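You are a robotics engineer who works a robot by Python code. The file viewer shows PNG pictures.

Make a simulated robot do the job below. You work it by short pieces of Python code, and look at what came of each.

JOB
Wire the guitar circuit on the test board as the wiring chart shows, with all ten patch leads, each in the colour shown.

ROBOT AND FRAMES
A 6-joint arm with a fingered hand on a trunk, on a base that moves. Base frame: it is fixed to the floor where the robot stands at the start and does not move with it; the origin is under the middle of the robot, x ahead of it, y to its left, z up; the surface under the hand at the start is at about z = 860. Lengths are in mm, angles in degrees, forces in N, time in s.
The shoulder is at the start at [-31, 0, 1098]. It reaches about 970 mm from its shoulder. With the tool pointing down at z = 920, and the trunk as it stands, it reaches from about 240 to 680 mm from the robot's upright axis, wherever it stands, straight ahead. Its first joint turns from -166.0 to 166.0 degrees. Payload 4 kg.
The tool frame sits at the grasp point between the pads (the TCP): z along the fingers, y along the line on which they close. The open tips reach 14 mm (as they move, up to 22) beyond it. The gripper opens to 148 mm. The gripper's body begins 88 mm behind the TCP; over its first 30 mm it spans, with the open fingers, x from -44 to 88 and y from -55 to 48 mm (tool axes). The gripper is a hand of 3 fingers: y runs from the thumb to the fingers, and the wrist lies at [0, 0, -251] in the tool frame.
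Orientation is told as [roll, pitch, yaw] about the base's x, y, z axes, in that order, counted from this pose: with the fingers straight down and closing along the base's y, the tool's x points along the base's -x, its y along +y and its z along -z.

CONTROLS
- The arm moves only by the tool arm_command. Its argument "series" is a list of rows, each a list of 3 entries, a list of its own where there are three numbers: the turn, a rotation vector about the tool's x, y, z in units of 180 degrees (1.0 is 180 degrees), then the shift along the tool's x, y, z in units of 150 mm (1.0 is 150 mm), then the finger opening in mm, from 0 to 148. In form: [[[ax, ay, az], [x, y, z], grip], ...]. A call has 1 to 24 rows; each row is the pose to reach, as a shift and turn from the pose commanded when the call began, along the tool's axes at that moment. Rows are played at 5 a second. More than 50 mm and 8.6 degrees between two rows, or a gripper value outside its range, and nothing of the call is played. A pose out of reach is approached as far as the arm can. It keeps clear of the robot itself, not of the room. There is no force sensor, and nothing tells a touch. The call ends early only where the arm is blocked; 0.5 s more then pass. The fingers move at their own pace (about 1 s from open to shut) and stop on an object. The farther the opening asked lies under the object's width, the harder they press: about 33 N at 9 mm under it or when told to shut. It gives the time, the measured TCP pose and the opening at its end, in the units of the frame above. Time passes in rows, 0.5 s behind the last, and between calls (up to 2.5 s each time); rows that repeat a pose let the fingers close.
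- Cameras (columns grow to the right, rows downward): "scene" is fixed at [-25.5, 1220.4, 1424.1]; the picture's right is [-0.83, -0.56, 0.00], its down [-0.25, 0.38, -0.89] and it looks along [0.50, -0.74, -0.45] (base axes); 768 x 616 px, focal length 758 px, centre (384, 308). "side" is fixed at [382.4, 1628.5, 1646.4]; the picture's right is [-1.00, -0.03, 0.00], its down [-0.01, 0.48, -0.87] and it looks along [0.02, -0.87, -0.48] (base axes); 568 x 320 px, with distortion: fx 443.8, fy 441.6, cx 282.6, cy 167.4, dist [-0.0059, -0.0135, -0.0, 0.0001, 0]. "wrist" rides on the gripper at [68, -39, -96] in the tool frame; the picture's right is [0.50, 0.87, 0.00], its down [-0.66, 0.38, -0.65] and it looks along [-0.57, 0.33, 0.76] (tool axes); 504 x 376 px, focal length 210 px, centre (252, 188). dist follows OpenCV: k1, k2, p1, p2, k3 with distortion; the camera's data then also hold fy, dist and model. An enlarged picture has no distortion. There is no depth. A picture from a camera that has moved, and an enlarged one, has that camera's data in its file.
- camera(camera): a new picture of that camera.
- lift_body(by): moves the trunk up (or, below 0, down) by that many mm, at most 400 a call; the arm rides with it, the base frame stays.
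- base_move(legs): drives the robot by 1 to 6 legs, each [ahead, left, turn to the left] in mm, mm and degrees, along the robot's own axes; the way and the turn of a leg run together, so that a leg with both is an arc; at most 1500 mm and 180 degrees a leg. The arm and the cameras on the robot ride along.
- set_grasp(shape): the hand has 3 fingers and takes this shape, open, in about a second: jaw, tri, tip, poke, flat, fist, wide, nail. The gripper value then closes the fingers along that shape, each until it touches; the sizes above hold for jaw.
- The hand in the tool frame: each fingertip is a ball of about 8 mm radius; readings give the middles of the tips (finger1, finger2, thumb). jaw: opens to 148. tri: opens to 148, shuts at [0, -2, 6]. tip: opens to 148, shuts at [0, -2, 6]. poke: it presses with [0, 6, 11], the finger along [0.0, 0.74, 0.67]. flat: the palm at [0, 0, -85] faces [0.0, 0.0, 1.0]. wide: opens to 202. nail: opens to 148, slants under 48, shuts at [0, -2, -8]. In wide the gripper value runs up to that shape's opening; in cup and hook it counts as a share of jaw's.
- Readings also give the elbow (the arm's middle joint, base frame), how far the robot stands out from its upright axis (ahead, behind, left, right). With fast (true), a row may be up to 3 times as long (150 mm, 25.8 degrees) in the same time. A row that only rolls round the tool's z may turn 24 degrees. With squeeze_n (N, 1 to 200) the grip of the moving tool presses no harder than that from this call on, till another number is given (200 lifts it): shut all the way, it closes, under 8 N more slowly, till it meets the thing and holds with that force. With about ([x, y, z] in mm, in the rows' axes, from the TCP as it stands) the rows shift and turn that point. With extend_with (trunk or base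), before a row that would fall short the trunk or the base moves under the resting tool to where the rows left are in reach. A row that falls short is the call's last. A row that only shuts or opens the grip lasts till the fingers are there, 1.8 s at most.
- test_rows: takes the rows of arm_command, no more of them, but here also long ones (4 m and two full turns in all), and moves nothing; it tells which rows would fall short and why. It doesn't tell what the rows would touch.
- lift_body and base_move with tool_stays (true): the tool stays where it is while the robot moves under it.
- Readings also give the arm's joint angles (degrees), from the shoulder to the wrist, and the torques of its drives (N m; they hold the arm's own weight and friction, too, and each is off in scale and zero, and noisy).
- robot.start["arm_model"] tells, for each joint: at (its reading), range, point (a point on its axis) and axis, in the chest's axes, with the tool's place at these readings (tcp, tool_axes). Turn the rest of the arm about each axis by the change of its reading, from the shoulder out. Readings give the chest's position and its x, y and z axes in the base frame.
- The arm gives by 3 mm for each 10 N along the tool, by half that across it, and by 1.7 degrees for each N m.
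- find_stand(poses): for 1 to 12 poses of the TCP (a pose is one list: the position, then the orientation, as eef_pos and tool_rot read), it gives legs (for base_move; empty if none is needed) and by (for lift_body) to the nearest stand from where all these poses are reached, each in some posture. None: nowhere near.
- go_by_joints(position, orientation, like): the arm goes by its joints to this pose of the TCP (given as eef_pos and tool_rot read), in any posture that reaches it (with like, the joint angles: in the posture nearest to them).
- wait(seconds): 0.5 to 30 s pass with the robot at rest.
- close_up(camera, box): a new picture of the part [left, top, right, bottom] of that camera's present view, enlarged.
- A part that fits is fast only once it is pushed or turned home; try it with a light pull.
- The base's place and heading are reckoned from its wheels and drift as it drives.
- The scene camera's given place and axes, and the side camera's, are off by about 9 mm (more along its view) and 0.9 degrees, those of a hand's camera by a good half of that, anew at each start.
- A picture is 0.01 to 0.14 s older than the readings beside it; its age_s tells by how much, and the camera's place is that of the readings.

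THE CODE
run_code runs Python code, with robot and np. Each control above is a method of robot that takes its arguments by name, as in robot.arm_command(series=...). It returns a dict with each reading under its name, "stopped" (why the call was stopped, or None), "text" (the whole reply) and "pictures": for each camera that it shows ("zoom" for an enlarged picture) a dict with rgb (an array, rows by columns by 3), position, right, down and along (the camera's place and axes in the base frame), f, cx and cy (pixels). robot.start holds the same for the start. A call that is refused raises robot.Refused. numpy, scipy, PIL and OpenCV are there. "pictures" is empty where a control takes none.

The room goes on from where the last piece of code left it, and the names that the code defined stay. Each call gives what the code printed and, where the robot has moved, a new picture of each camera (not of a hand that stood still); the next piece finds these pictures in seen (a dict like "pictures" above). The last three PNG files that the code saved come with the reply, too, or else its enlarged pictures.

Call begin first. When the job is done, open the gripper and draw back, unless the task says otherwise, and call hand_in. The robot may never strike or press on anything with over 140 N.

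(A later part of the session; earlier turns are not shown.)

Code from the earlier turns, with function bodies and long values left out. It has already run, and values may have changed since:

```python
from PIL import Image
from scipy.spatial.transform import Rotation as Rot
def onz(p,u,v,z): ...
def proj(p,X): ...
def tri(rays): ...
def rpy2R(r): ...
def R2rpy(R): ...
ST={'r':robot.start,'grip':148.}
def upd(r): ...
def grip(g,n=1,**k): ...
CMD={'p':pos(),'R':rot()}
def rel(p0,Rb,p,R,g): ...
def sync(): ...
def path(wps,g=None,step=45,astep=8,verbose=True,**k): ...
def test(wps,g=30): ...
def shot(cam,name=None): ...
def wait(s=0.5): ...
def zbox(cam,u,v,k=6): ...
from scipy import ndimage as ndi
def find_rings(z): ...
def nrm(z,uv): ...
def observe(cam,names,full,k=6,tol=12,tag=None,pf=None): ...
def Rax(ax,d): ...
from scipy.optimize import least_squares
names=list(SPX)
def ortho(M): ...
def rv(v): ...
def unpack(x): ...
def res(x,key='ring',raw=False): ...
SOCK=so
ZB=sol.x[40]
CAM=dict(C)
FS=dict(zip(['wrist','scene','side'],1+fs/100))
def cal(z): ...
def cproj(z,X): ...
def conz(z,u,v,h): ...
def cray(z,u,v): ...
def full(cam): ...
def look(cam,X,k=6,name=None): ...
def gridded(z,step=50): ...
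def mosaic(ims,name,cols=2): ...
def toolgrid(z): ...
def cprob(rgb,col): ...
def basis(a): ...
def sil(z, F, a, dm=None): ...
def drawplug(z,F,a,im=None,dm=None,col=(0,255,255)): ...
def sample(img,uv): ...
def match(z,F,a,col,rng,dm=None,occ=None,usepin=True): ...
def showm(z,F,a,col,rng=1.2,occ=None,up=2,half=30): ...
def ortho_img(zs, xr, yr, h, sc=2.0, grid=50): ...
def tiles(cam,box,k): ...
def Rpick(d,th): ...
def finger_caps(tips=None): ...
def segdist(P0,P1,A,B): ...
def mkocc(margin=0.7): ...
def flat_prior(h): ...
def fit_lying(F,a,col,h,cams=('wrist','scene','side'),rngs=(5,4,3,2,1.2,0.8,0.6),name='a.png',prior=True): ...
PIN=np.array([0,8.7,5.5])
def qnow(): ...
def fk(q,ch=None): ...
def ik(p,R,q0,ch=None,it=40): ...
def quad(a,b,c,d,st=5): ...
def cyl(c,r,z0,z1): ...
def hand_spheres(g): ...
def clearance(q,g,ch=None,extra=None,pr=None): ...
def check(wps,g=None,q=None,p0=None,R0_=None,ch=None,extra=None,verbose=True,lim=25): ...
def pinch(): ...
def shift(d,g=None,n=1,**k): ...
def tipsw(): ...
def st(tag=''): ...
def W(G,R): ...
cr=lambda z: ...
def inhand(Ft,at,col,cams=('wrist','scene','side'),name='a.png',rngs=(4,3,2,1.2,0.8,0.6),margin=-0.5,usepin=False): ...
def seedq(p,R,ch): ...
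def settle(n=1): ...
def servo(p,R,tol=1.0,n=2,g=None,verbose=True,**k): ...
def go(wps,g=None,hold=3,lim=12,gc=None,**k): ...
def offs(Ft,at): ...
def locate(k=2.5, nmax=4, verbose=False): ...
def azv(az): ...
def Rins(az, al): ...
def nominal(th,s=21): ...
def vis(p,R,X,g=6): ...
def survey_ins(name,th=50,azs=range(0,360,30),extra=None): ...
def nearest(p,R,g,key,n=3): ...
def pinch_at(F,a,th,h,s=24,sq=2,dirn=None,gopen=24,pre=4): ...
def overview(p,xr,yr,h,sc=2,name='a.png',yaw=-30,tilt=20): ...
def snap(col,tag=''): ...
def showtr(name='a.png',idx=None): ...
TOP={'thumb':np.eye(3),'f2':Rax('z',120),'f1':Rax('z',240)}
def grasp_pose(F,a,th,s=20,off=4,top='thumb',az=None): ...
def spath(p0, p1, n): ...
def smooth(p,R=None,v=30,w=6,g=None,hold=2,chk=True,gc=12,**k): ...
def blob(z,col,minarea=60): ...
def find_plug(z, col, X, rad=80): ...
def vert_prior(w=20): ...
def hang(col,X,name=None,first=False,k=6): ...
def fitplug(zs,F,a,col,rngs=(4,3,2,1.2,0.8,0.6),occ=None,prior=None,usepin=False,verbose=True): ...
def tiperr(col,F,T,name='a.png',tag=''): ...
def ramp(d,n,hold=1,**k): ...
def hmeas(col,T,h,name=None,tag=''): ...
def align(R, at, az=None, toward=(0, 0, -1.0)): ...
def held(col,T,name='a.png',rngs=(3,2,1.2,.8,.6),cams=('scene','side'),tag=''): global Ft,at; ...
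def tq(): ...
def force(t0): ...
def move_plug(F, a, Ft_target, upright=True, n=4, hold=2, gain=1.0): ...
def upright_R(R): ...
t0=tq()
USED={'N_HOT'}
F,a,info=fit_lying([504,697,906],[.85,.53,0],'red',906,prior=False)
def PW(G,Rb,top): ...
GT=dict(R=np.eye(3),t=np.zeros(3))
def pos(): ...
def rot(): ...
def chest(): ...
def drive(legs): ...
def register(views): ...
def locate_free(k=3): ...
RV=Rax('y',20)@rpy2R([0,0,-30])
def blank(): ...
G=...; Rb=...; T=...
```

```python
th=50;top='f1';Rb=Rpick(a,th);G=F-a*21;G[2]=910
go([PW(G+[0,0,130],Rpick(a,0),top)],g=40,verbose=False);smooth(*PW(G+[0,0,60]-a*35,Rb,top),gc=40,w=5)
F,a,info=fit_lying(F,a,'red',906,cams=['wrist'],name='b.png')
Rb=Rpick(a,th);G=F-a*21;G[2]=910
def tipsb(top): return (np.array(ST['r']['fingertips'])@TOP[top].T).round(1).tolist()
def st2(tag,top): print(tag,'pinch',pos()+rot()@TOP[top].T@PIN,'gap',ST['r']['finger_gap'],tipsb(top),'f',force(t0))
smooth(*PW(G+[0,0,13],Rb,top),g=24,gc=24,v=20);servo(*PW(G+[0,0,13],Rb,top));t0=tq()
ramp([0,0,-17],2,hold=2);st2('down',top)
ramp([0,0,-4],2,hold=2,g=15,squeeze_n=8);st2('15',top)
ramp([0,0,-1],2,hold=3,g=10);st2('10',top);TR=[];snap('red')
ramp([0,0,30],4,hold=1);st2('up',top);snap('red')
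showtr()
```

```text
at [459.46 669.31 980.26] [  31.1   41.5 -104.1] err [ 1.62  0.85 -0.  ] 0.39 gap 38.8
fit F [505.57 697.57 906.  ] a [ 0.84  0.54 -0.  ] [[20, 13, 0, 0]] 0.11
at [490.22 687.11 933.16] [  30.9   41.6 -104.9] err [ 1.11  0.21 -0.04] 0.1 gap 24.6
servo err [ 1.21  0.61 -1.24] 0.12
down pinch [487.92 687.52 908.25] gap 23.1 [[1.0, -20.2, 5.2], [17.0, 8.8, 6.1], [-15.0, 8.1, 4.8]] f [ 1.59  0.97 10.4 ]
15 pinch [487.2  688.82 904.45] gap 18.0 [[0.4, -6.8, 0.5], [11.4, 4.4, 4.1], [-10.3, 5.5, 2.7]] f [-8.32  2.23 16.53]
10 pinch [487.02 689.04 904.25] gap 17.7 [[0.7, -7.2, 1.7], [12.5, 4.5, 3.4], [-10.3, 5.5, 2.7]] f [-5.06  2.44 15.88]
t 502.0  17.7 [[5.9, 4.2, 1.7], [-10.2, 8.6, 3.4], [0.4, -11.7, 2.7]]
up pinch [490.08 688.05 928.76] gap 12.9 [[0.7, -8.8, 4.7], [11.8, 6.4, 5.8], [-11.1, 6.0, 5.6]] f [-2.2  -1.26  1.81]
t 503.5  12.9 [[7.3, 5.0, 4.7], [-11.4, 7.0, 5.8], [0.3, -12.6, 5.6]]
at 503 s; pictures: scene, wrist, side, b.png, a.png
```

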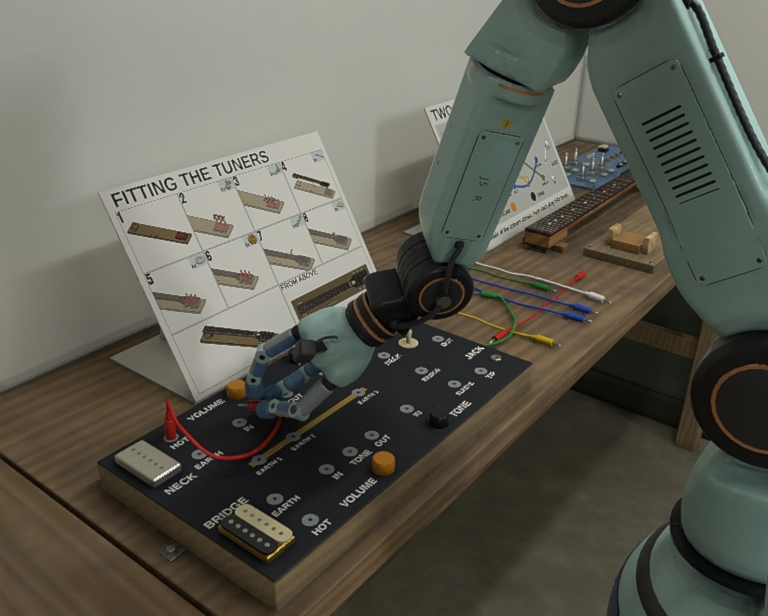

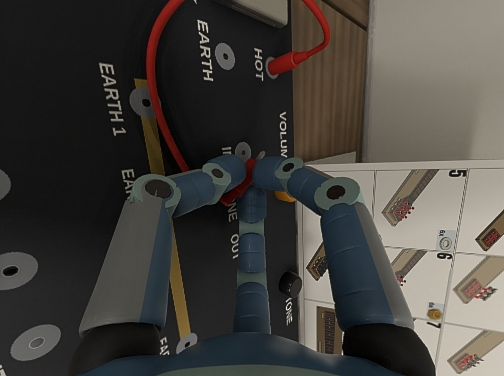

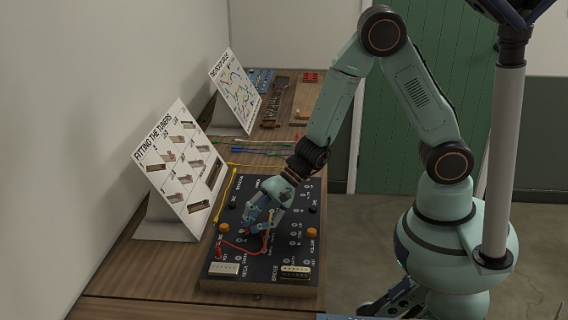

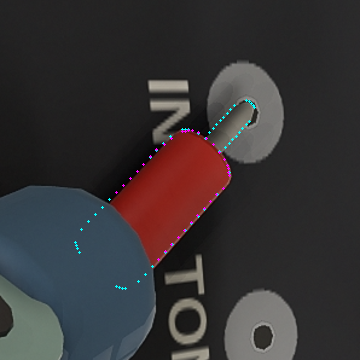

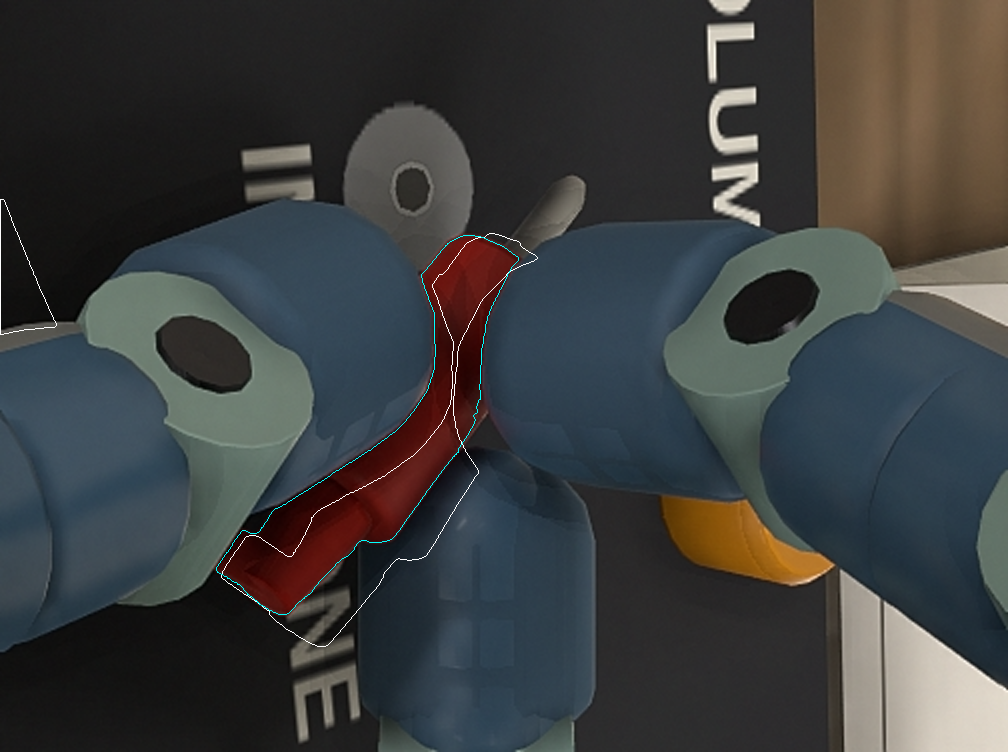

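```python
def nom(th,s,top):
    Ft,at=nominal(th,s);return TOP[top].T@Ft,TOP[top].T@at
Ft,at=nom(th,18,top)
p_,R_=PW(G+[0,0,55],Rpick(a,5),top);smooth(p_,R_,w=7,hold=0);snap('red')
Ri=align(rot(),at,100);smooth(T+[0,0,13.7+14]-Ri@Ft,Ri,w=7,hold=2);snap('red')
showtr('b.png',idx=[1,2,3])
F2,a2,e2=held('red',T,rngs=(6,5,4,3,2,1.2,.8,.6));print(TOP[top]@Ft,TOP[top]@at,tipsb(top))
```

```text
at [495.13 690.9  970.86] [   2.5    4.4 -116.8] err [ 0.31  0.3  -0.38] 0.08 gap 11.2
t 506.4  11.2 [[8.7, 6.1, 5.2], [-12.1, 8.5, 5.9], [0.2, -11.8, 5.6]]
at [520.54 694.72 945.66] [-22.6 -33.8 137.3] err [-0.78  0.93 -1.3 ] 0.25 gap 9.2
t 513.0  9.2 [[10.1, 5.8, 5.3], [-10.6, 8.3, 5.8], [0.2, -12.9, 5.8]]
 t 513.0 tip-hole [-2.49  7.42 12.04] a [-0.    0.1  -0.99] [[20, 16, 0, 0], [17, 17, 0, 0]] 0.1 sd [0.15 0.21 0.08]
[ 0.66 -0.58 25.73] [-0.02 -0.56  0.83] [[-0.0, -11.6, 5.3], [12.5, 5.0, 5.8], [-11.3, 6.3, 5.8]]
at 513 s; pictures: scene, wrist, side, b.png, a.png
```

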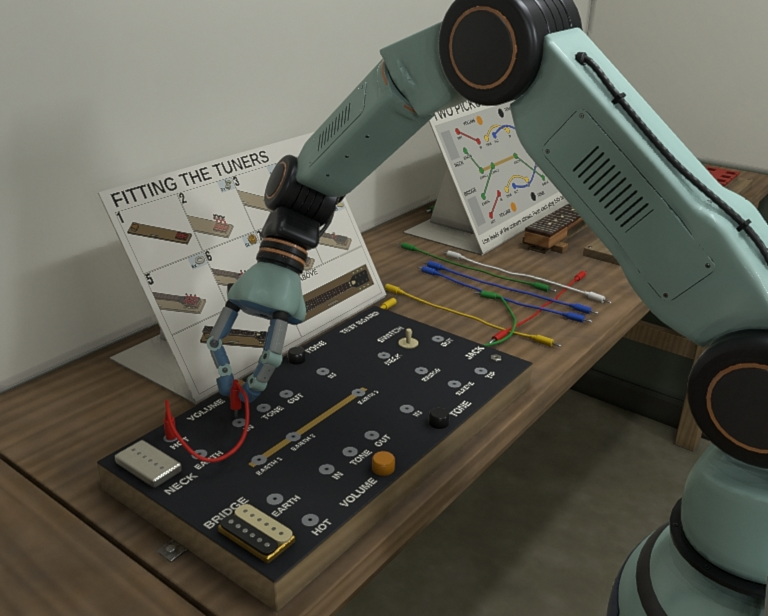

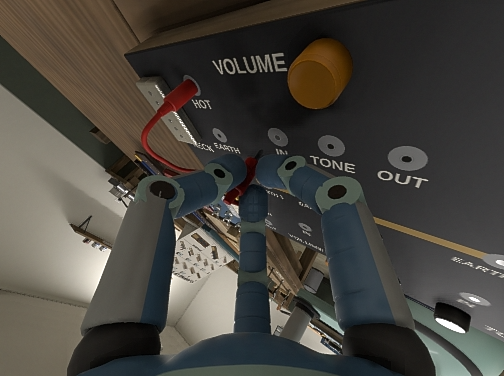

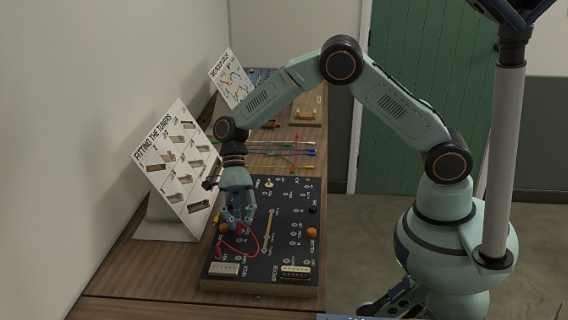

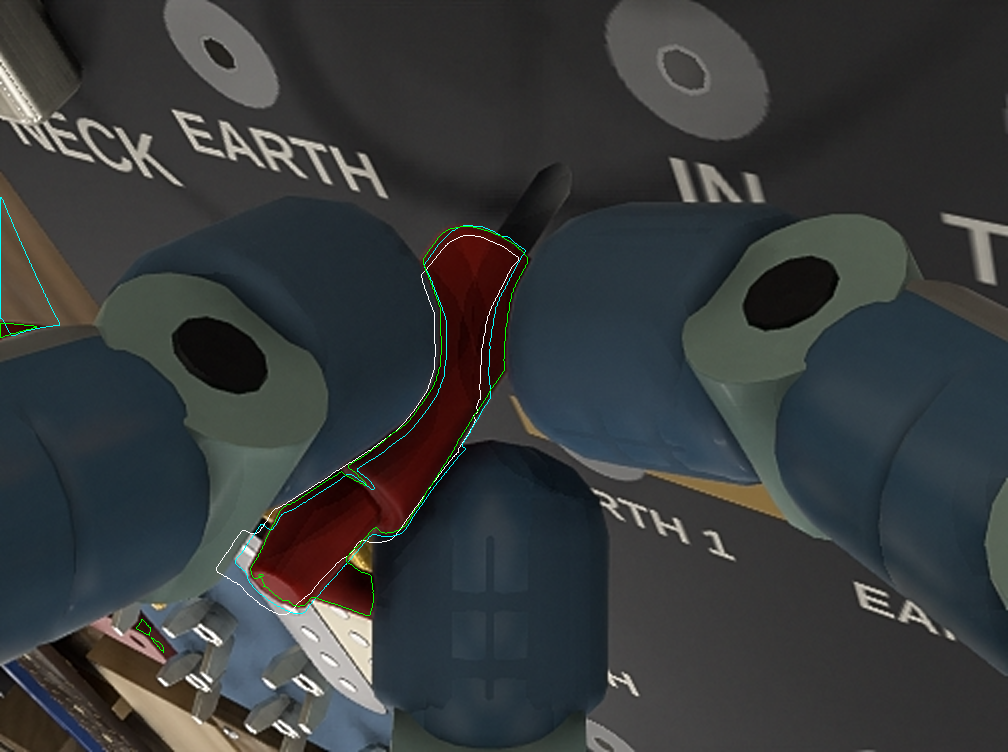

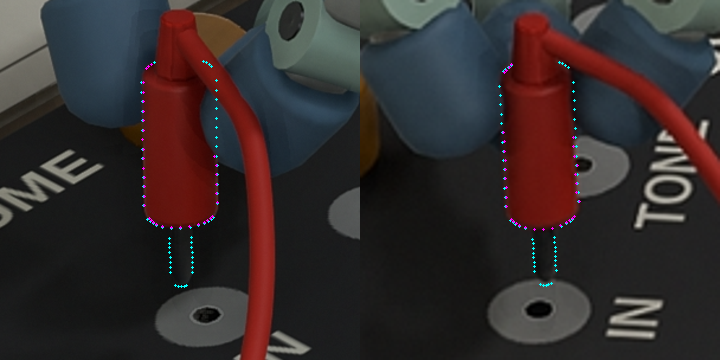

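```python
move_plug(F2,a2,T+[0,0,13.7+3],n=3,hold=1);F2,a2,e2=held('red',T,name='b.png')
if np.linalg.norm(e2[:2])>1.0:
    move_plug(F2,a2,T+[0,0,13.7+2.5],gain=.8,upright=False,n=2,hold=1);F2,a2,e2=held('red',T,name='b.png')
t0=tq()
ramp(np.r_[-e2[:2]*.6,-e2[2]-3],2,hold=1);F2,a2,e2=held('red',T,name='c.png');print('force',force(t0),tipsb(top))
if e2[2]<-1:
    ramp([0,0,-5],2,hold=1);F2,a2,e2=held('red',T,name='a.png');print('force',force(t0),tipsb(top))
```

```text
t 514.0 tip-hole [1.34 1.87 4.18] a [ 0.02  0.02 -1.  ] [[19, 17, 0, 0], [22, 17, 0, 0]] 0.17 sd [0.14 0.19 0.09]
 t 514.9 tip-hole [0.57 0.11 2.58] a [ 0.02  0.03 -1.  ] [[18, 19, 0, 0], [16, 17, 0, 0]] 0.14 sd [0.13 0.17 0.09]
 t 515.6 tip-hole [ 0.73 -0.18 -2.38] a [ 0.03  0.01 -1.  ] [[14, 19, 0, 0], [15, 17, 0, 0]] 0.15 sd [0.16 0.22 0.08]
force [ 0.03 -0.66  1.65] [[-0.0, -11.6, 5.3], [11.3, 5.7, 6.4], [-11.3, 6.3, 5.8]]
 t 516.5 tip-hole [ 0.61  0.02 -2.52] a [ 0.03 -0.06 -1.  ] [[16, 18, 0, 0], [26, 17, 0, 0]] 0.13 sd [0.14 0.22 0.07]
force [-0.06 -0.34  0.59] [[-0.0, -11.6, 5.3], [10.2, 7.0, 6.0], [-10.6, 6.1, 6.7]]
at 517 s; pictures: scene, wrist, side, b.png, c.png, a.png
```

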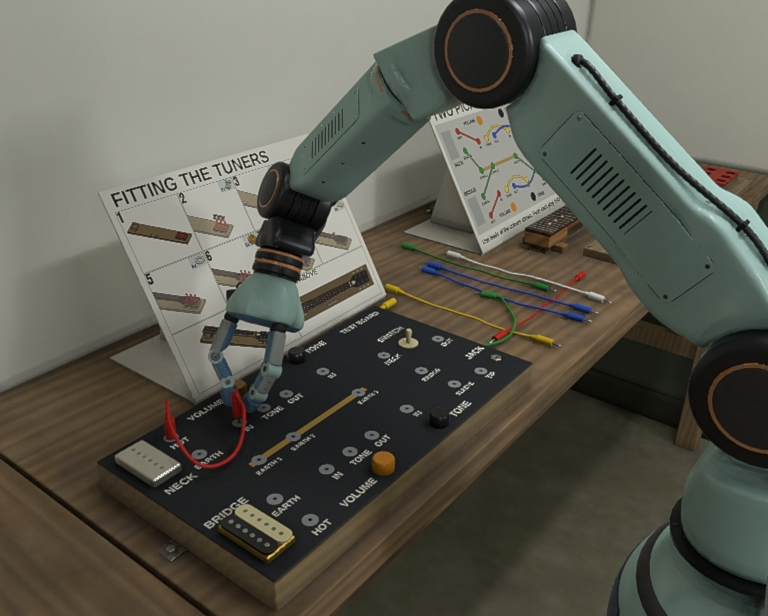

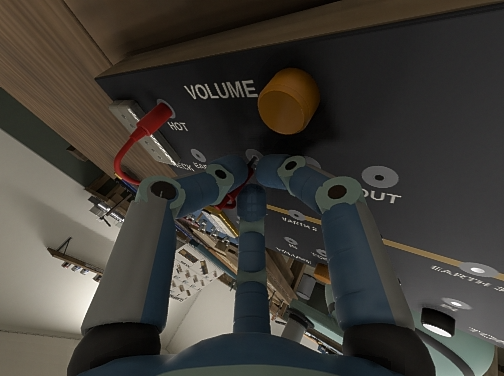

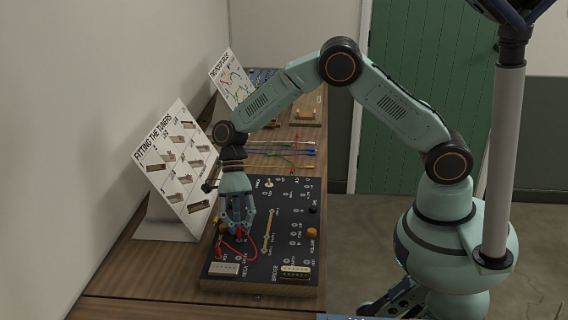

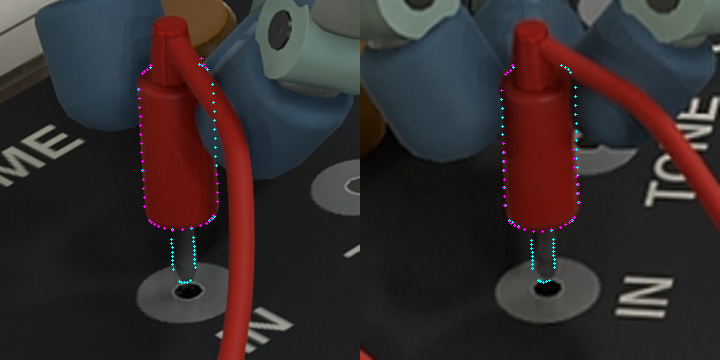

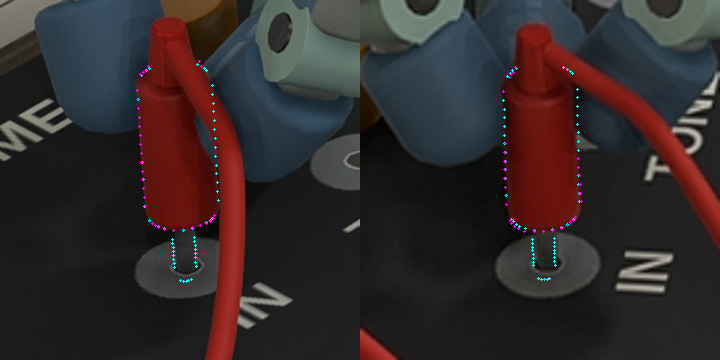

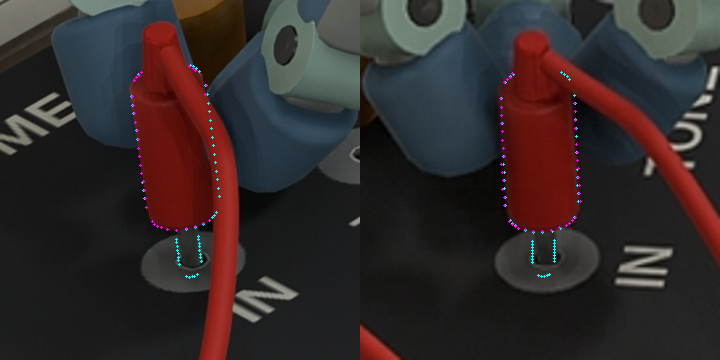

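```python
F2,a2,e2=held('red',T,name=None)
Rg=Rins(100,16)@TOP[top];C0=T+[0,0,11.3+18]+np.r_[-a2[:2]*20,0]
off=CMD['p']-pos();pg=C0-Rg@[0,0,6]+off*[1,1,0.5]
p0,R0c=CMD['p'].copy(),CMD['R'].copy();rvv=Rot.from_matrix(R0c.T@Rg).as_rotvec()
grip(28,1)
path([(p0+(pg-p0)*u,R0c@Rot.from_rotvec(rvv*u).as_matrix()) for u in(.2,.5,.8,1,1)],verbose=False)
Fs,as_,info=hang('red',F2,name='b.png');print(Fs+13.7*as_-T,as_,info['n'],rot().T@(Fs-18*as_-pos()))
if info['rms']<0.4:
    grip(0,3,squeeze_n=15);print(ST['r']['finger_gap'],tipsb(top))
    Ft=rot().T@(Fs-pos());at=rot().T@as_
    F2,a2,e2=held('red',T)
```

```text
t 516.5 tip-hole [ 0.7  -0.07 -2.56] a [ 0.03 -0.07 -1.  ] [[16, 18, 0, 0], [26, 17, 0, 0]] 0.13 sd [0.12 0.21 0.07]
[ 7.97 -7.41 -8.21] [ 0.29 -0.41 -0.87] [[14, 12, 0, 0], [0, 0, 0, 0]] [ 0.76 -1.29 15.05]
0.1 [[1.6, -6.2, 7.0], [5.7, 3.2, 5.8], [-4.3, 2.8, 5.9]]
 t 521.2 tip-hole [ 7.97 -7.41 -8.21] a [ 0.29 -0.41 -0.86] [[0, 0, 0, 0], [0, 0, 0, 0]] 9 sd [11.35 10.95  7.84]
at 521 s; pictures: scene, wrist, side, b.png, a.png
```

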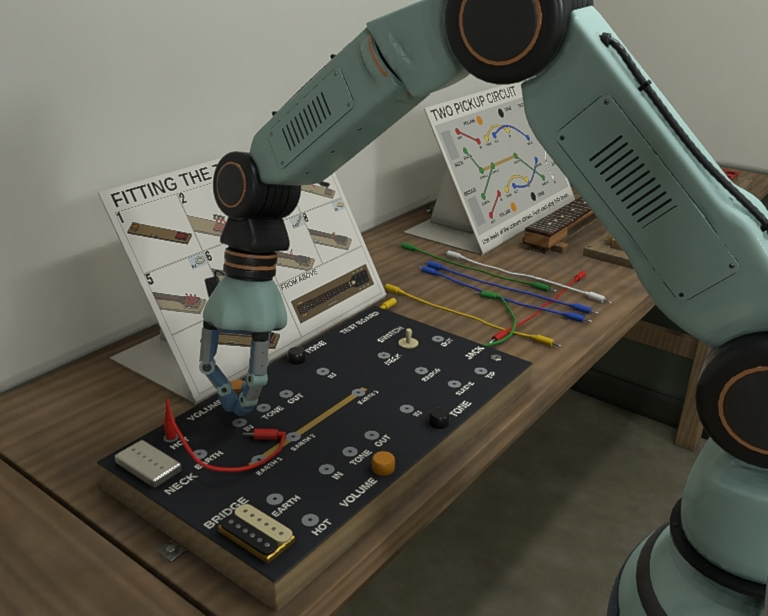

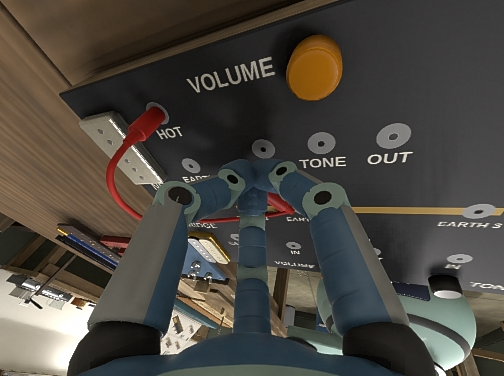

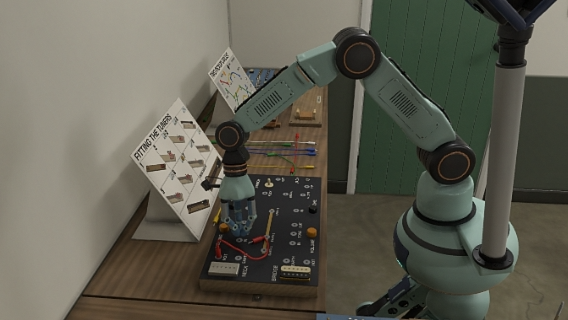

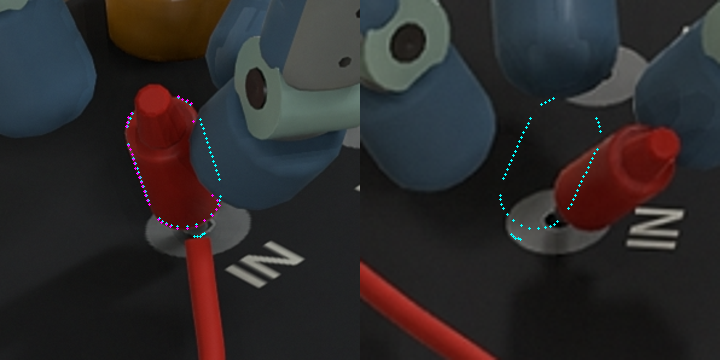

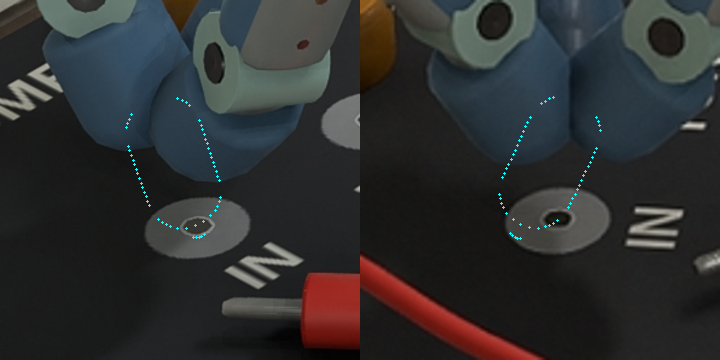

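```python
def find_lying(col,X,h,rad=60,cams=('scene','side'),name='a.png',flat=True):
    # locate a lying plug near X from the colour mask in a top view, then fit it
    X=np.r_[X[:2],h];z=look(cams[0],X,3 if cams[0]=='wrist' else 4);sc=3.
    im=np.array(ortho_img([z],(X[0]-rad,X[0]+rad),(X[1]-rad,X[1]+rad),h,sc,grid=10000));m=cprob(im,col)>.5
    dt=ndi.distance_transform_edt(m);lab,n=ndi.label(dt>4.2*sc);best=None
    for i in range(1,n+1):
        yy,xx=np.nonzero(lab==i)
        if len(xx)<150: continue
        P_=np.c_[X[0]+rad-yy/sc,X[1]+rad-xx/sc];d=np.linalg.norm(P_.mean(0)-X[:2])
        if best is None or d<best[0]: best=(d,P_)
    P_=best[1];c=np.r_[P_.mean(0),h];zs=[look(cm,c,6 if cm!='wrist' else float(np.clip(376*np.linalg.norm(c-cal(full('wrist'))['position'])/210/80,1.5,6))) for cm in cams];occ=mkocc();res_=[]
    for az in range(0,180,20):
        d=azv(az);Fq,aq,info=fitplug(zs,c+13*d,d,col,rngs=(4,2,1),occ=occ,prior=flat_prior(h),verbose=False);res_.append((np.sum(info['n'])-30*info['rms'],Fq,aq))
    _,Fq,aq=max(res_,key=lambda t:t[0])
    def relief(F_,a_): return np.mean([sample(z_['pr'+col],proj(z_,F_-a_*np.linspace(29,35,5)[:,None])).mean()-sample(z_['pr'+col],proj(z_,F_+a_*np.linspace(5,12,5)[:,None])).mean() for z_ in zs])
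    if relief(Fq,aq)<relief(Fq-26*aq,-aq): Fq,aq=Fq-26*aq,-aq
    Fq,aq,info=fitplug(zs,Fq,aq,col,rngs=(2,1.2,.8,.6),occ=occ,prior=flat_prior(h) if flat else None)
    if name: mosaic([showm(q,Fq,aq,col,1.5,occ,half=40)[0] for q in zs],name,len(zs))
    print('az %.0f'%np.degrees(np.arctan2(aq[1],aq[0])));return Fq,aq
grip(30,1);smooth(CMD['p']+[0,0,50],None);smooth(*PW([470,660,1030],Rpick(azv(50),0),top),w=8)
F,a=find_lying('red',[475,695],906)
```

```text
at [519.36 702.32 985.06] [ -8.2 -13.8 131. ] err [ 1.83 -0.94  0.12] 0.18 gap 30.1
at [ 473.76  668.67 1033.96] [ -0.2  -0.2 -99.8] err [-1.83  2.   -1.54] 0.28 gap 30.1
fit F [482.9  717.03 906.03] a [0.84 0.54 0.  ] [[28, 15, 0, 0], [28, 15, 0, 0]] 0.13
az 32
at 530 s; pictures: scene, wrist, side, a.png
```

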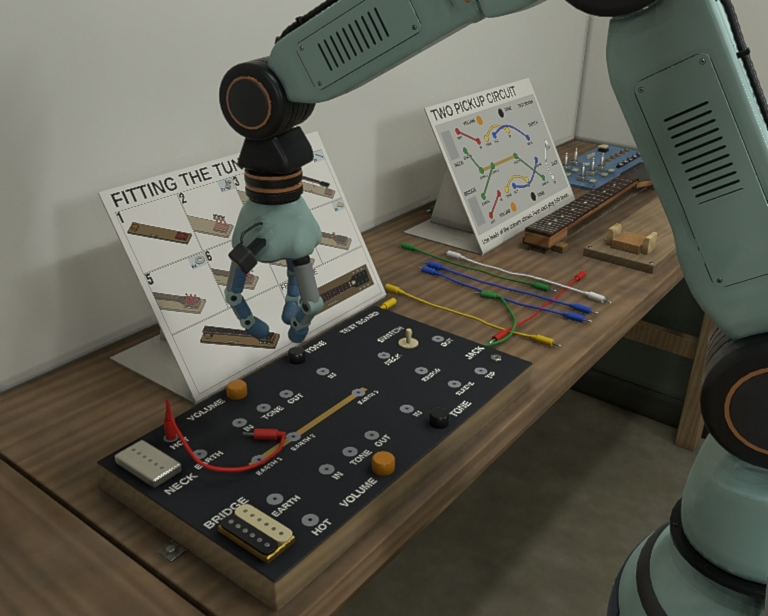

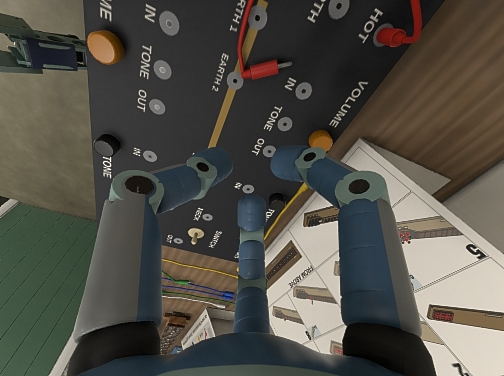

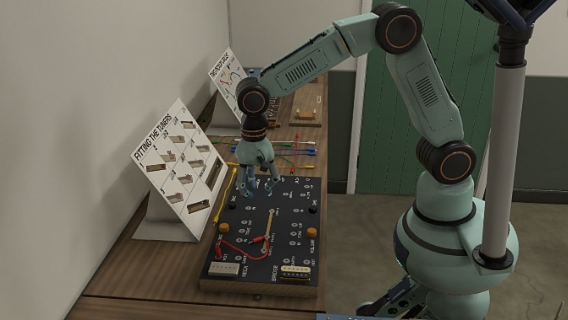

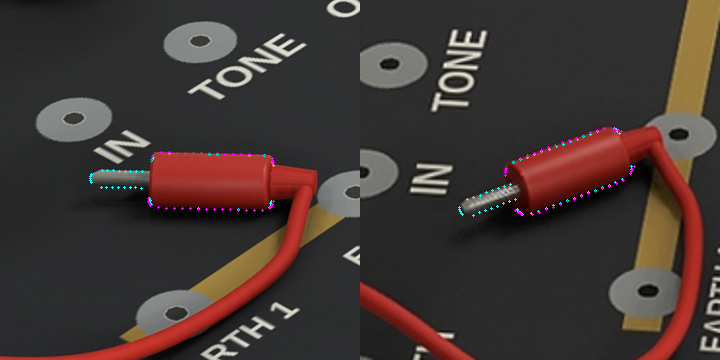

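```python
def pinch_pick(F,a,col,h,th,top,s=22,sq=3,pre=6,refit=True,dirn=None,back=35,up=60):
    global Ft,at,t0
    Rb=Rpick(a if dirn is None else dirn,th);G=F-a*s;G[2]=h+10
    smooth(*PW(G+[0,0,up]-a*back,Rb,top),g=40,gc=40,w=7,squeeze_n=200,verbose=False)
    if refit:
        F1,a1,info=fit_lying(F,a,col,h+6,cams=['wrist'],name='b.png')
        if np.sum(info['n'])>=22 and np.linalg.norm(F1-F)<6: F,a=F1,a1
    Rb=Rpick(a if dirn is None else dirn,th);G=F-a*s;G[2]=h+10
    smooth(*PW(G+[0,0,13],Rb,top),g=24,gc=24,v=20,verbose=False);servo(*PW(G+[0,0,13],Rb,top),tol=1.2);t0=tq()
    ramp([0,0,-13-pre],2,hold=2);st2('down',top)
    grip(0,4,squeeze_n=sq);st2('shut',top)
    ramp([0,0,32],3,hold=0);st2('up',top)
    Ft,at=nom(th,s-2,top);return F,a,G
def multi(wps,v=30,w=8,hold=2,gc=10,chk=True,**k):
    # one smooth run through several poses
    if chk:
        ok,c,q=check(wps,g=gc,verbose=False)
        if not ok or min(vv for kk,vv in c.items() if kk not in('table','board'))<2 or min(c['table'],c['board'])<-8: check(wps,g=gc);raise RuntimeError('check failed')
    P_=[(CMD['p'].copy(),CMD['R'].copy())]+[(np.array(p,float),rpy2R(R) if np.ndim(R)==1 else R) for p,R in wps]
    L=[max(np.linalg.norm(b[0]-a_[0])/v,np.degrees(np.linalg.norm(Rot.from_matrix(a_[1].T@b[1]).as_rotvec()))/w,1e-3) for a_,b in zip(P_,P_[1:])];cum=np.r_[0,np.cumsum(L)]
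    sp=[.3,.65]+[1]*max(0,int(np.ceil(cum[-1]-1.9)))+[.65,.3];u=np.cumsum(sp)/np.sum(sp)*cum[-1];out=[]
    for x in u:
        i=min(np.searchsorted(cum,x-1e-9)-1,len(L)-1);i=max(i,0);t=(x-cum[i])/L[i]
        out.append((P_[i][0]+(P_[i+1][0]-P_[i][0])*t,P_[i][1]@Rot.from_rotvec(Rot.from_matrix(P_[i][1].T@P_[i+1][1]).as_rotvec()*t).as_matrix()))
    return path(out+[out[-1]]*hold,step=49,astep=8.5,**k)
def offs2(top):
    t=np.array(tipsb(top));i=np.argmin(t[:,1]);m=np.delete(t,i,0).mean(0);F_,a_=TOP[top]@Ft,TOP[top]@at;n=np.array([0,a_[2],-a_[1]])
    print('  gap',ST['r']['finger_gap'],'pinch s %.1f off %.1f top s %.1f dist %.1f angle %.1f'%((m-F_)@a_,(F_-m)@n,(t[i]-F_)@a_,np.linalg.norm(np.cross(t[i]-F_,a_)),np.degrees(np.arccos(a_[2]))),t.tolist())
th=48;top='f1'
F,a,G=pinch_pick(F,a,'red',900,th,top);TR=[];snap('red')
Ri=align(rot(),at,100);multi([PW(G+[0,0,55],Rpick(a,15),top),(T+[0,0,13.7+10]-Ri@Ft,Ri)]);snap('red');showtr('c.png')
F2,a2,e2=held('red',T,rngs=(6,5,4,3,2,1.2,.8,.6));offs2(top)
```

```text
fit F [482.24 716.34 906.  ] a [ 0.84  0.53 -0.  ] [[24, 13, 0, 0]] 0.05
servo err [ 0.97  0.27 -0.09] 0.21
down pinch [463.13 704.49 907.2 ] gap 22.9 [[0.1, -20.0, 6.0], [16.7, 9.1, 6.1], [-15.4, 8.9, 5.6]] f [1.42 2.27 6.91]
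shut pinch [462.01 705.46 906.91] gap 8.9 [[0.2, -7.4, 6.2], [13.0, 6.1, 6.1], [-11.2, 5.6, 4.9]] f [-0.13  0.36  3.49]
up pinch [463.4  702.4  937.42] gap 8.3 [[-0.4, -4.3, 3.7], [13.1, 5.3, 5.5], [-10.7, 6.2, 5.3]] f [-1.73 -1.18  1.92]
t 539.6  8.3 [[3.9, 1.8, 3.7], [-11.2, 8.7, 5.5], [0.0, -12.3, 5.3]]
at [520.94 695.22 944.26] [-24.6 -35.4 138.2] err [-0.39  1.47 -0.43] 0.3 gap 7.9
t 544.9  7.9 [[3.0, 1.9, 4.6], [-11.6, 8.3, 6.6], [0.4, -11.8, 5.2]]
 t 544.9 tip-hole [-0.09  4.8   7.87] a [ 0.05  0.06 -1.  ] [[17, 13, 0, 0], [19, 13, 0, 0]] 0.12 sd [0.18 0.28 0.1 ]
  gap 7.9 pinch s -22.6 off 4.1 top s -17.6 dist 12.1 angle 39.7 [[0.1, -3.5, 4.6], [13.0, 5.9, 6.6], [-10.4, 5.6, 5.2]]
at 545 s; pictures: scene, wrist, side, b.png, c.png, a.png
```

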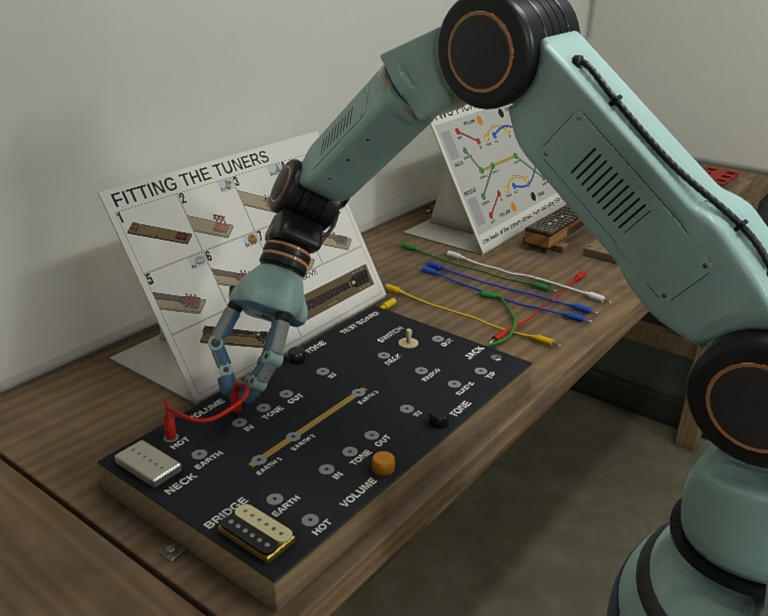

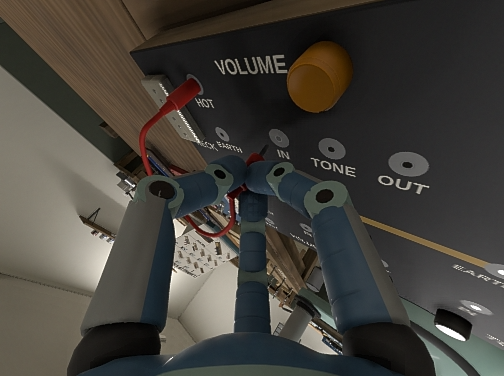

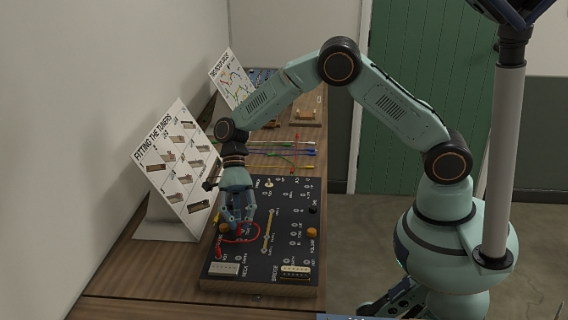

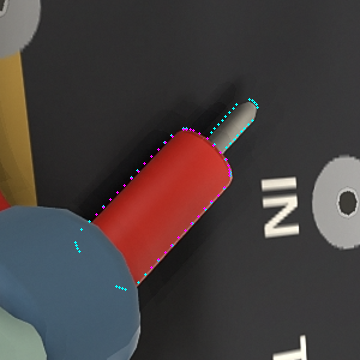

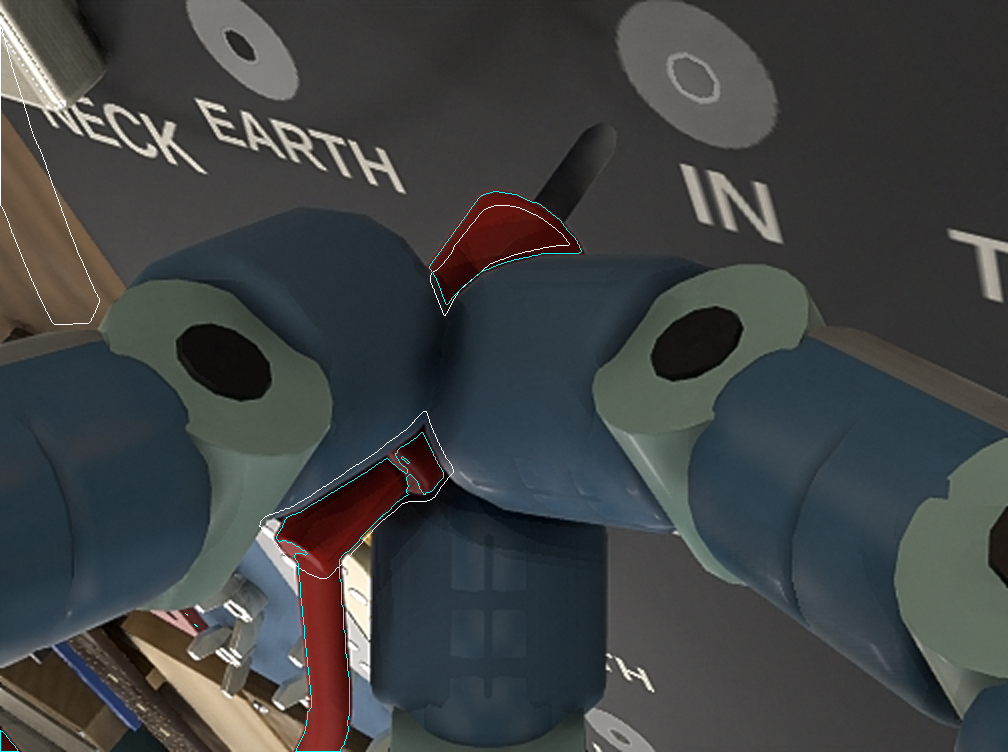

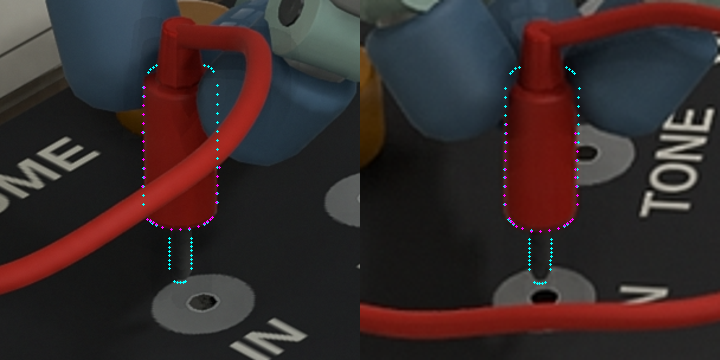

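```python
move_plug(F2,a2,T+[0,0,13.7+3],n=2,hold=1);F2,a2,e2=held('red',T,name='b.png');offs2(top)
if np.linalg.norm(e2[:2])>1.0:
    move_plug(F2,a2,T+[0,0,13.7+2.5],gain=.8,upright=False,n=2,hold=1);F2,a2,e2=held('red',T,name='b.png')
t0=tq()
ramp(np.r_[-e2[:2]*.6,-e2[2]-3],2,hold=1);F2,a2,e2=held('red',T,name='c.png');print('force',force(t0));offs2(top)
if e2[2]<-1:
    ramp([0,0,-3],1,hold=1,squeeze_n=6);F2,a2,e2=held('red',T,name='a.png');print('force',force(t0));offs2(top)
```

```text
t 545.9 tip-hole [-0.37 -0.16  2.01] a [-0.02 -0.01 -1.  ] [[13, 15, 0, 0], [20, 15, 0, 0]] 0.09 sd [0.18 0.23 0.07]
  gap 7.9 pinch s -23.8 off 3.9 top s -18.9 dist 12.0 angle 39.6 [[0.1, -3.5, 4.6], [13.0, 5.9, 6.6], [-10.4, 5.6, 5.2]]
 t 546.5 tip-hole [ 0.83 -0.22 -2.05] a [-0.   -0.02 -1.  ] [[15, 17, 0, 0], [22, 15, 0, 0]] 0.21 sd [0.19 0.24 0.09]
force [-0.23  0.27  0.51]
  gap 7.9 pinch s -22.0 off 4.9 top s -17.0 dist 13.2 angle 40.4 [[0.1, -3.5, 4.6], [11.1, 6.0, 6.6], [-10.4, 5.6, 5.2]]
 t 547.4 tip-hole [ 1.07 -0.25 -3.36] a [ 0.02 -0.01 -1.  ] [[15, 15, 0, 0], [19, 15, 0, 0]] 0.18 sd [0.17 0.22 0.09]
force [-0.24 -0.35  2.72]
  gap 8.0 pinch s -22.3 off 4.3 top s -17.3 dist 12.4 angle 40.5 [[0.1, -3.5, 4.6], [11.1, 6.0, 6.6], [-10.4, 5.6, 5.2]]
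at 547 s; pictures: scene, wrist, side, b.png, c.png, a.png
```

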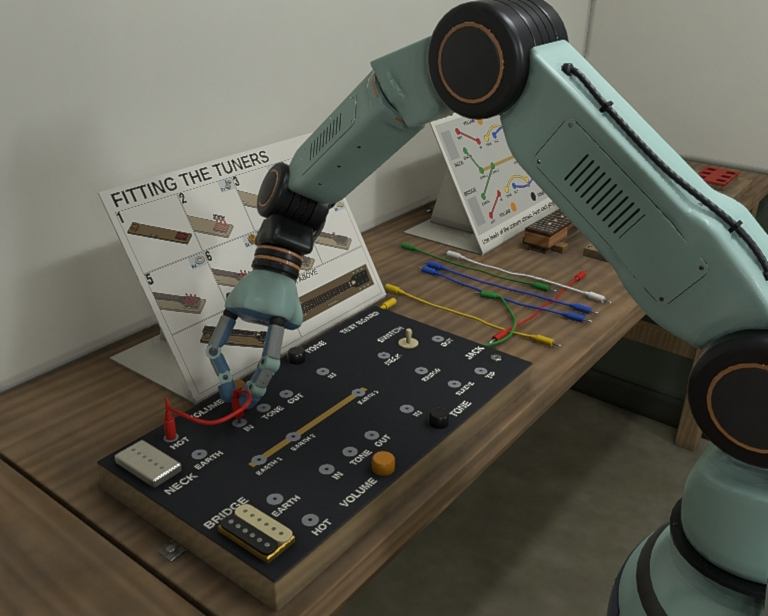

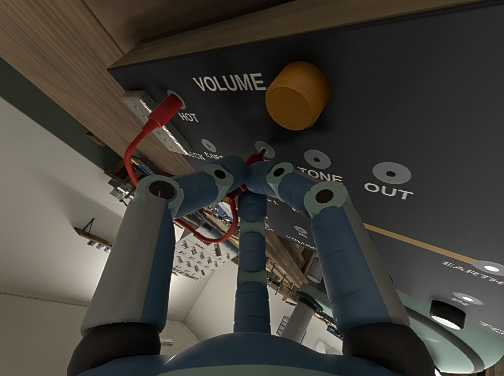

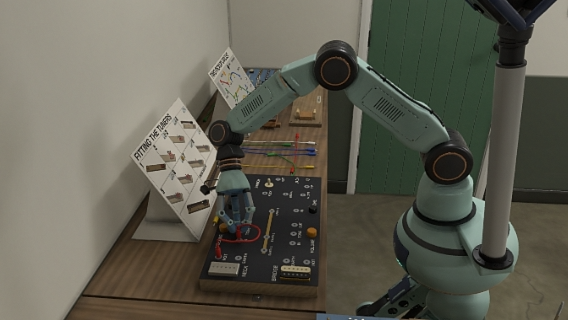

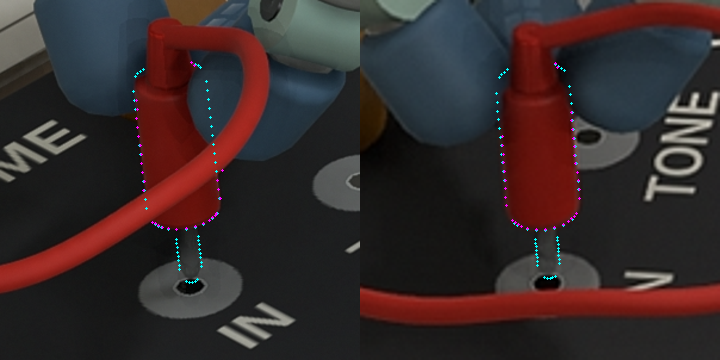

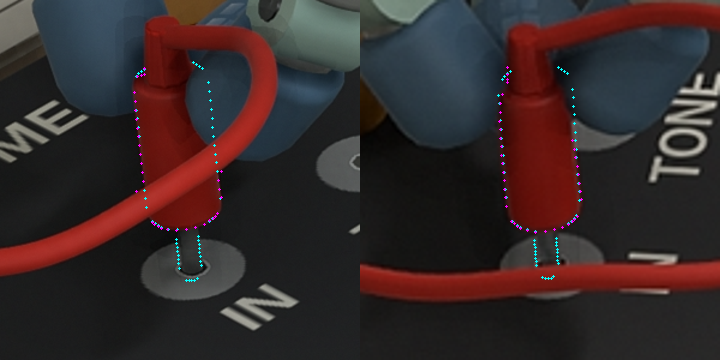

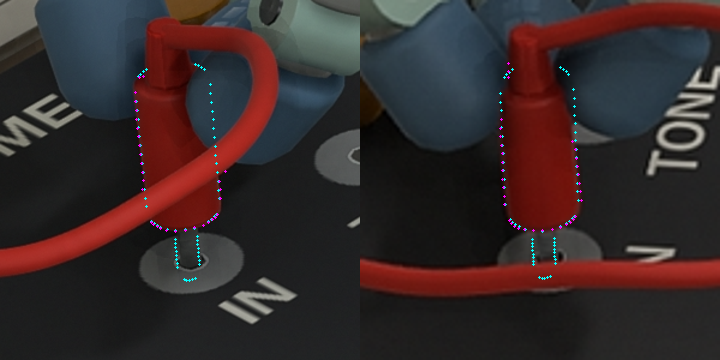

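```python
for i in range(3):
    ramp(np.r_[-e2[:2],-3],1,hold=1);F2,a2,e2=held('red',T,name='a.png');print('force',force(t0));offs2(top)
    if e2[2]<-7 or ST['r']['finger_gap']<3: break
```

```text
t 548.2 tip-hole [ 0.7  -0.34 -3.65] a [ 0.02 -0.15 -0.99] [[16, 18, 0, 0], [28, 21, 0, 0]] 0.19 sd [0.12 0.23 0.08]
force [-0.27  0.13  0.52]
  gap 7.0 pinch s -17.3 off 9.1 top s -10.3 dist 16.4 angle 48.0 [[-0.5, -4.3, 4.0], [9.4, 5.8, 4.9], [-9.5, 5.7, 4.6]]
 t 549.1 tip-hole [ 0.84 -0.66 -3.4 ] a [ 0.1  -0.2  -0.97] [[16, 11, 0, 0], [19, 21, 0, 0]] 0.21 sd [0.11 0.22 0.1 ]
force [-0.11 -0.92  1.77]
  gap 0.0 pinch s -13.0 off 8.1 top s -5.4 dist 15.0 angle 52.3 [[0.7, -5.2, 6.8], [10.0, 4.6, 7.3], [-8.0, 5.2, 7.6]]
at 549 s; pictures: scene, wrist, side, a.png
```

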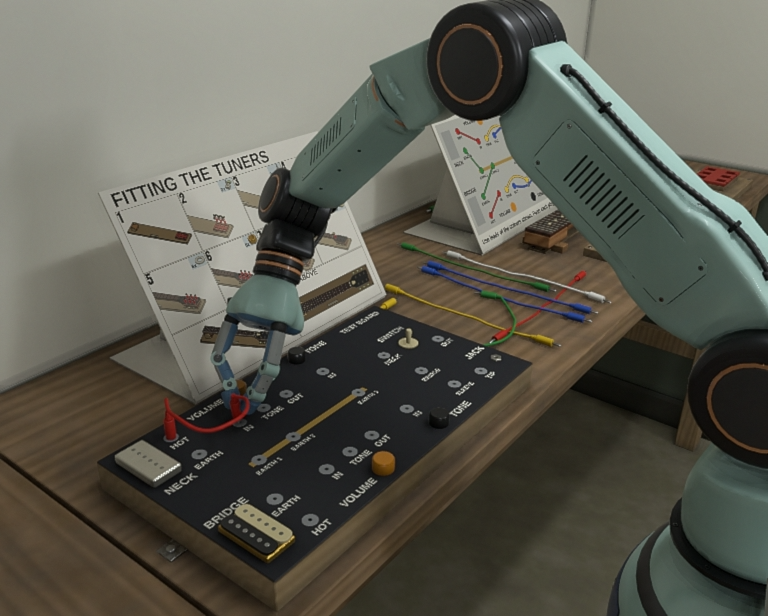

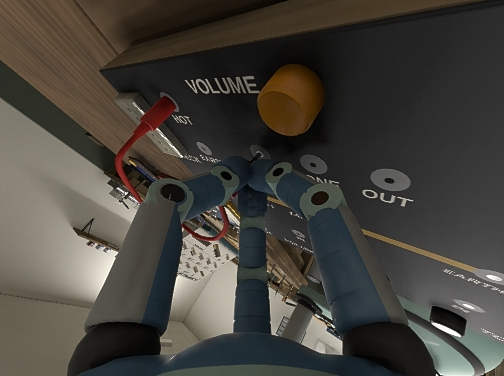

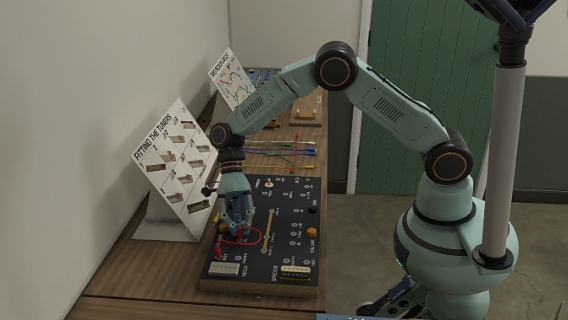

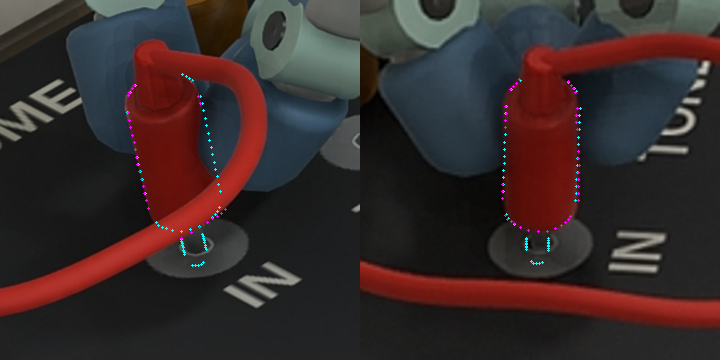

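```python
ramp([0,-2,3],1,hold=0,g=22,squeeze_n=15)
Fs,as_,info=hang('red',F2,name='b.png');print(Fs+13.7*as_-T,as_,info['n'],info['rms'])
def quick_regrip(Fs,as_,az,al,top,s=18,gopen=22,sq=15):
    global Ft,at
    Rg=Rins(az,al)@TOP[top];C0=Fs-s*as_
    pg=C0-Rg@[0,0,6]+(CMD['p']-pos())
    p0,R0c=CMD['p'].copy(),CMD['R'].copy();rvv=Rot.from_matrix(R0c.T@Rg).as_rotvec()
    n=max(2,int(np.ceil(np.degrees(np.linalg.norm(rvv))/8)))
    rows=[rel(p0,R0c,p0+(pg-p0)*u,R0c@Rot.from_rotvec(rvv*u).as_matrix(),g) for u,g in[(i/n,gopen) for i in range(1,n+1)]+[(1,gopen),(1,0),(1,0),(1,0)]]
    upd(robot.arm_command(series=rows,squeeze_n=sq));CMD['p'],CMD['R']=pg,Rg;ST['grip']=0
    Ft=rot().T@(Fs-pos());at=rot().T@as_;print(ST['r']['finger_gap'],tipsb(top))
if info['rms']<0.4 and min(np.sum(info['n'],1))>10:
    quick_regrip(Fs,as_,100,24,top)
    F2,a2,e2=held('red',T,rngs=(4,3,2,1.2,.8,.6));offs2(top)
```

```text
[ 0.34 -0.1  -2.64] [ 0.12 -0.09 -0.99] [[19, 14, 0, 0], [28, 21, 0, 0]] 0.18789210656474226
7.2 [[-0.7, -13.4, 6.1], [8.7, 4.1, 6.3], [-10.7, 5.9, 6.2]]
 t 552.3 tip-hole [ 0.66 -0.27 -2.89] a [ 0.09 -0.02 -1.  ] [[4, 13, 0, 0], [6, 15, 0, 0]] 0.16 sd [0.31 0.34 0.18]
  gap 7.2 pinch s -21.1 off -3.8 top s -13.1 dist 12.8 angle 26.6 [[-0.7, -13.4, 6.1], [8.7, 4.1, 6.3], [-10.7, 5.9, 6.2]]
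at 552 s; pictures: scene, wrist, side, b.png, a.png
```

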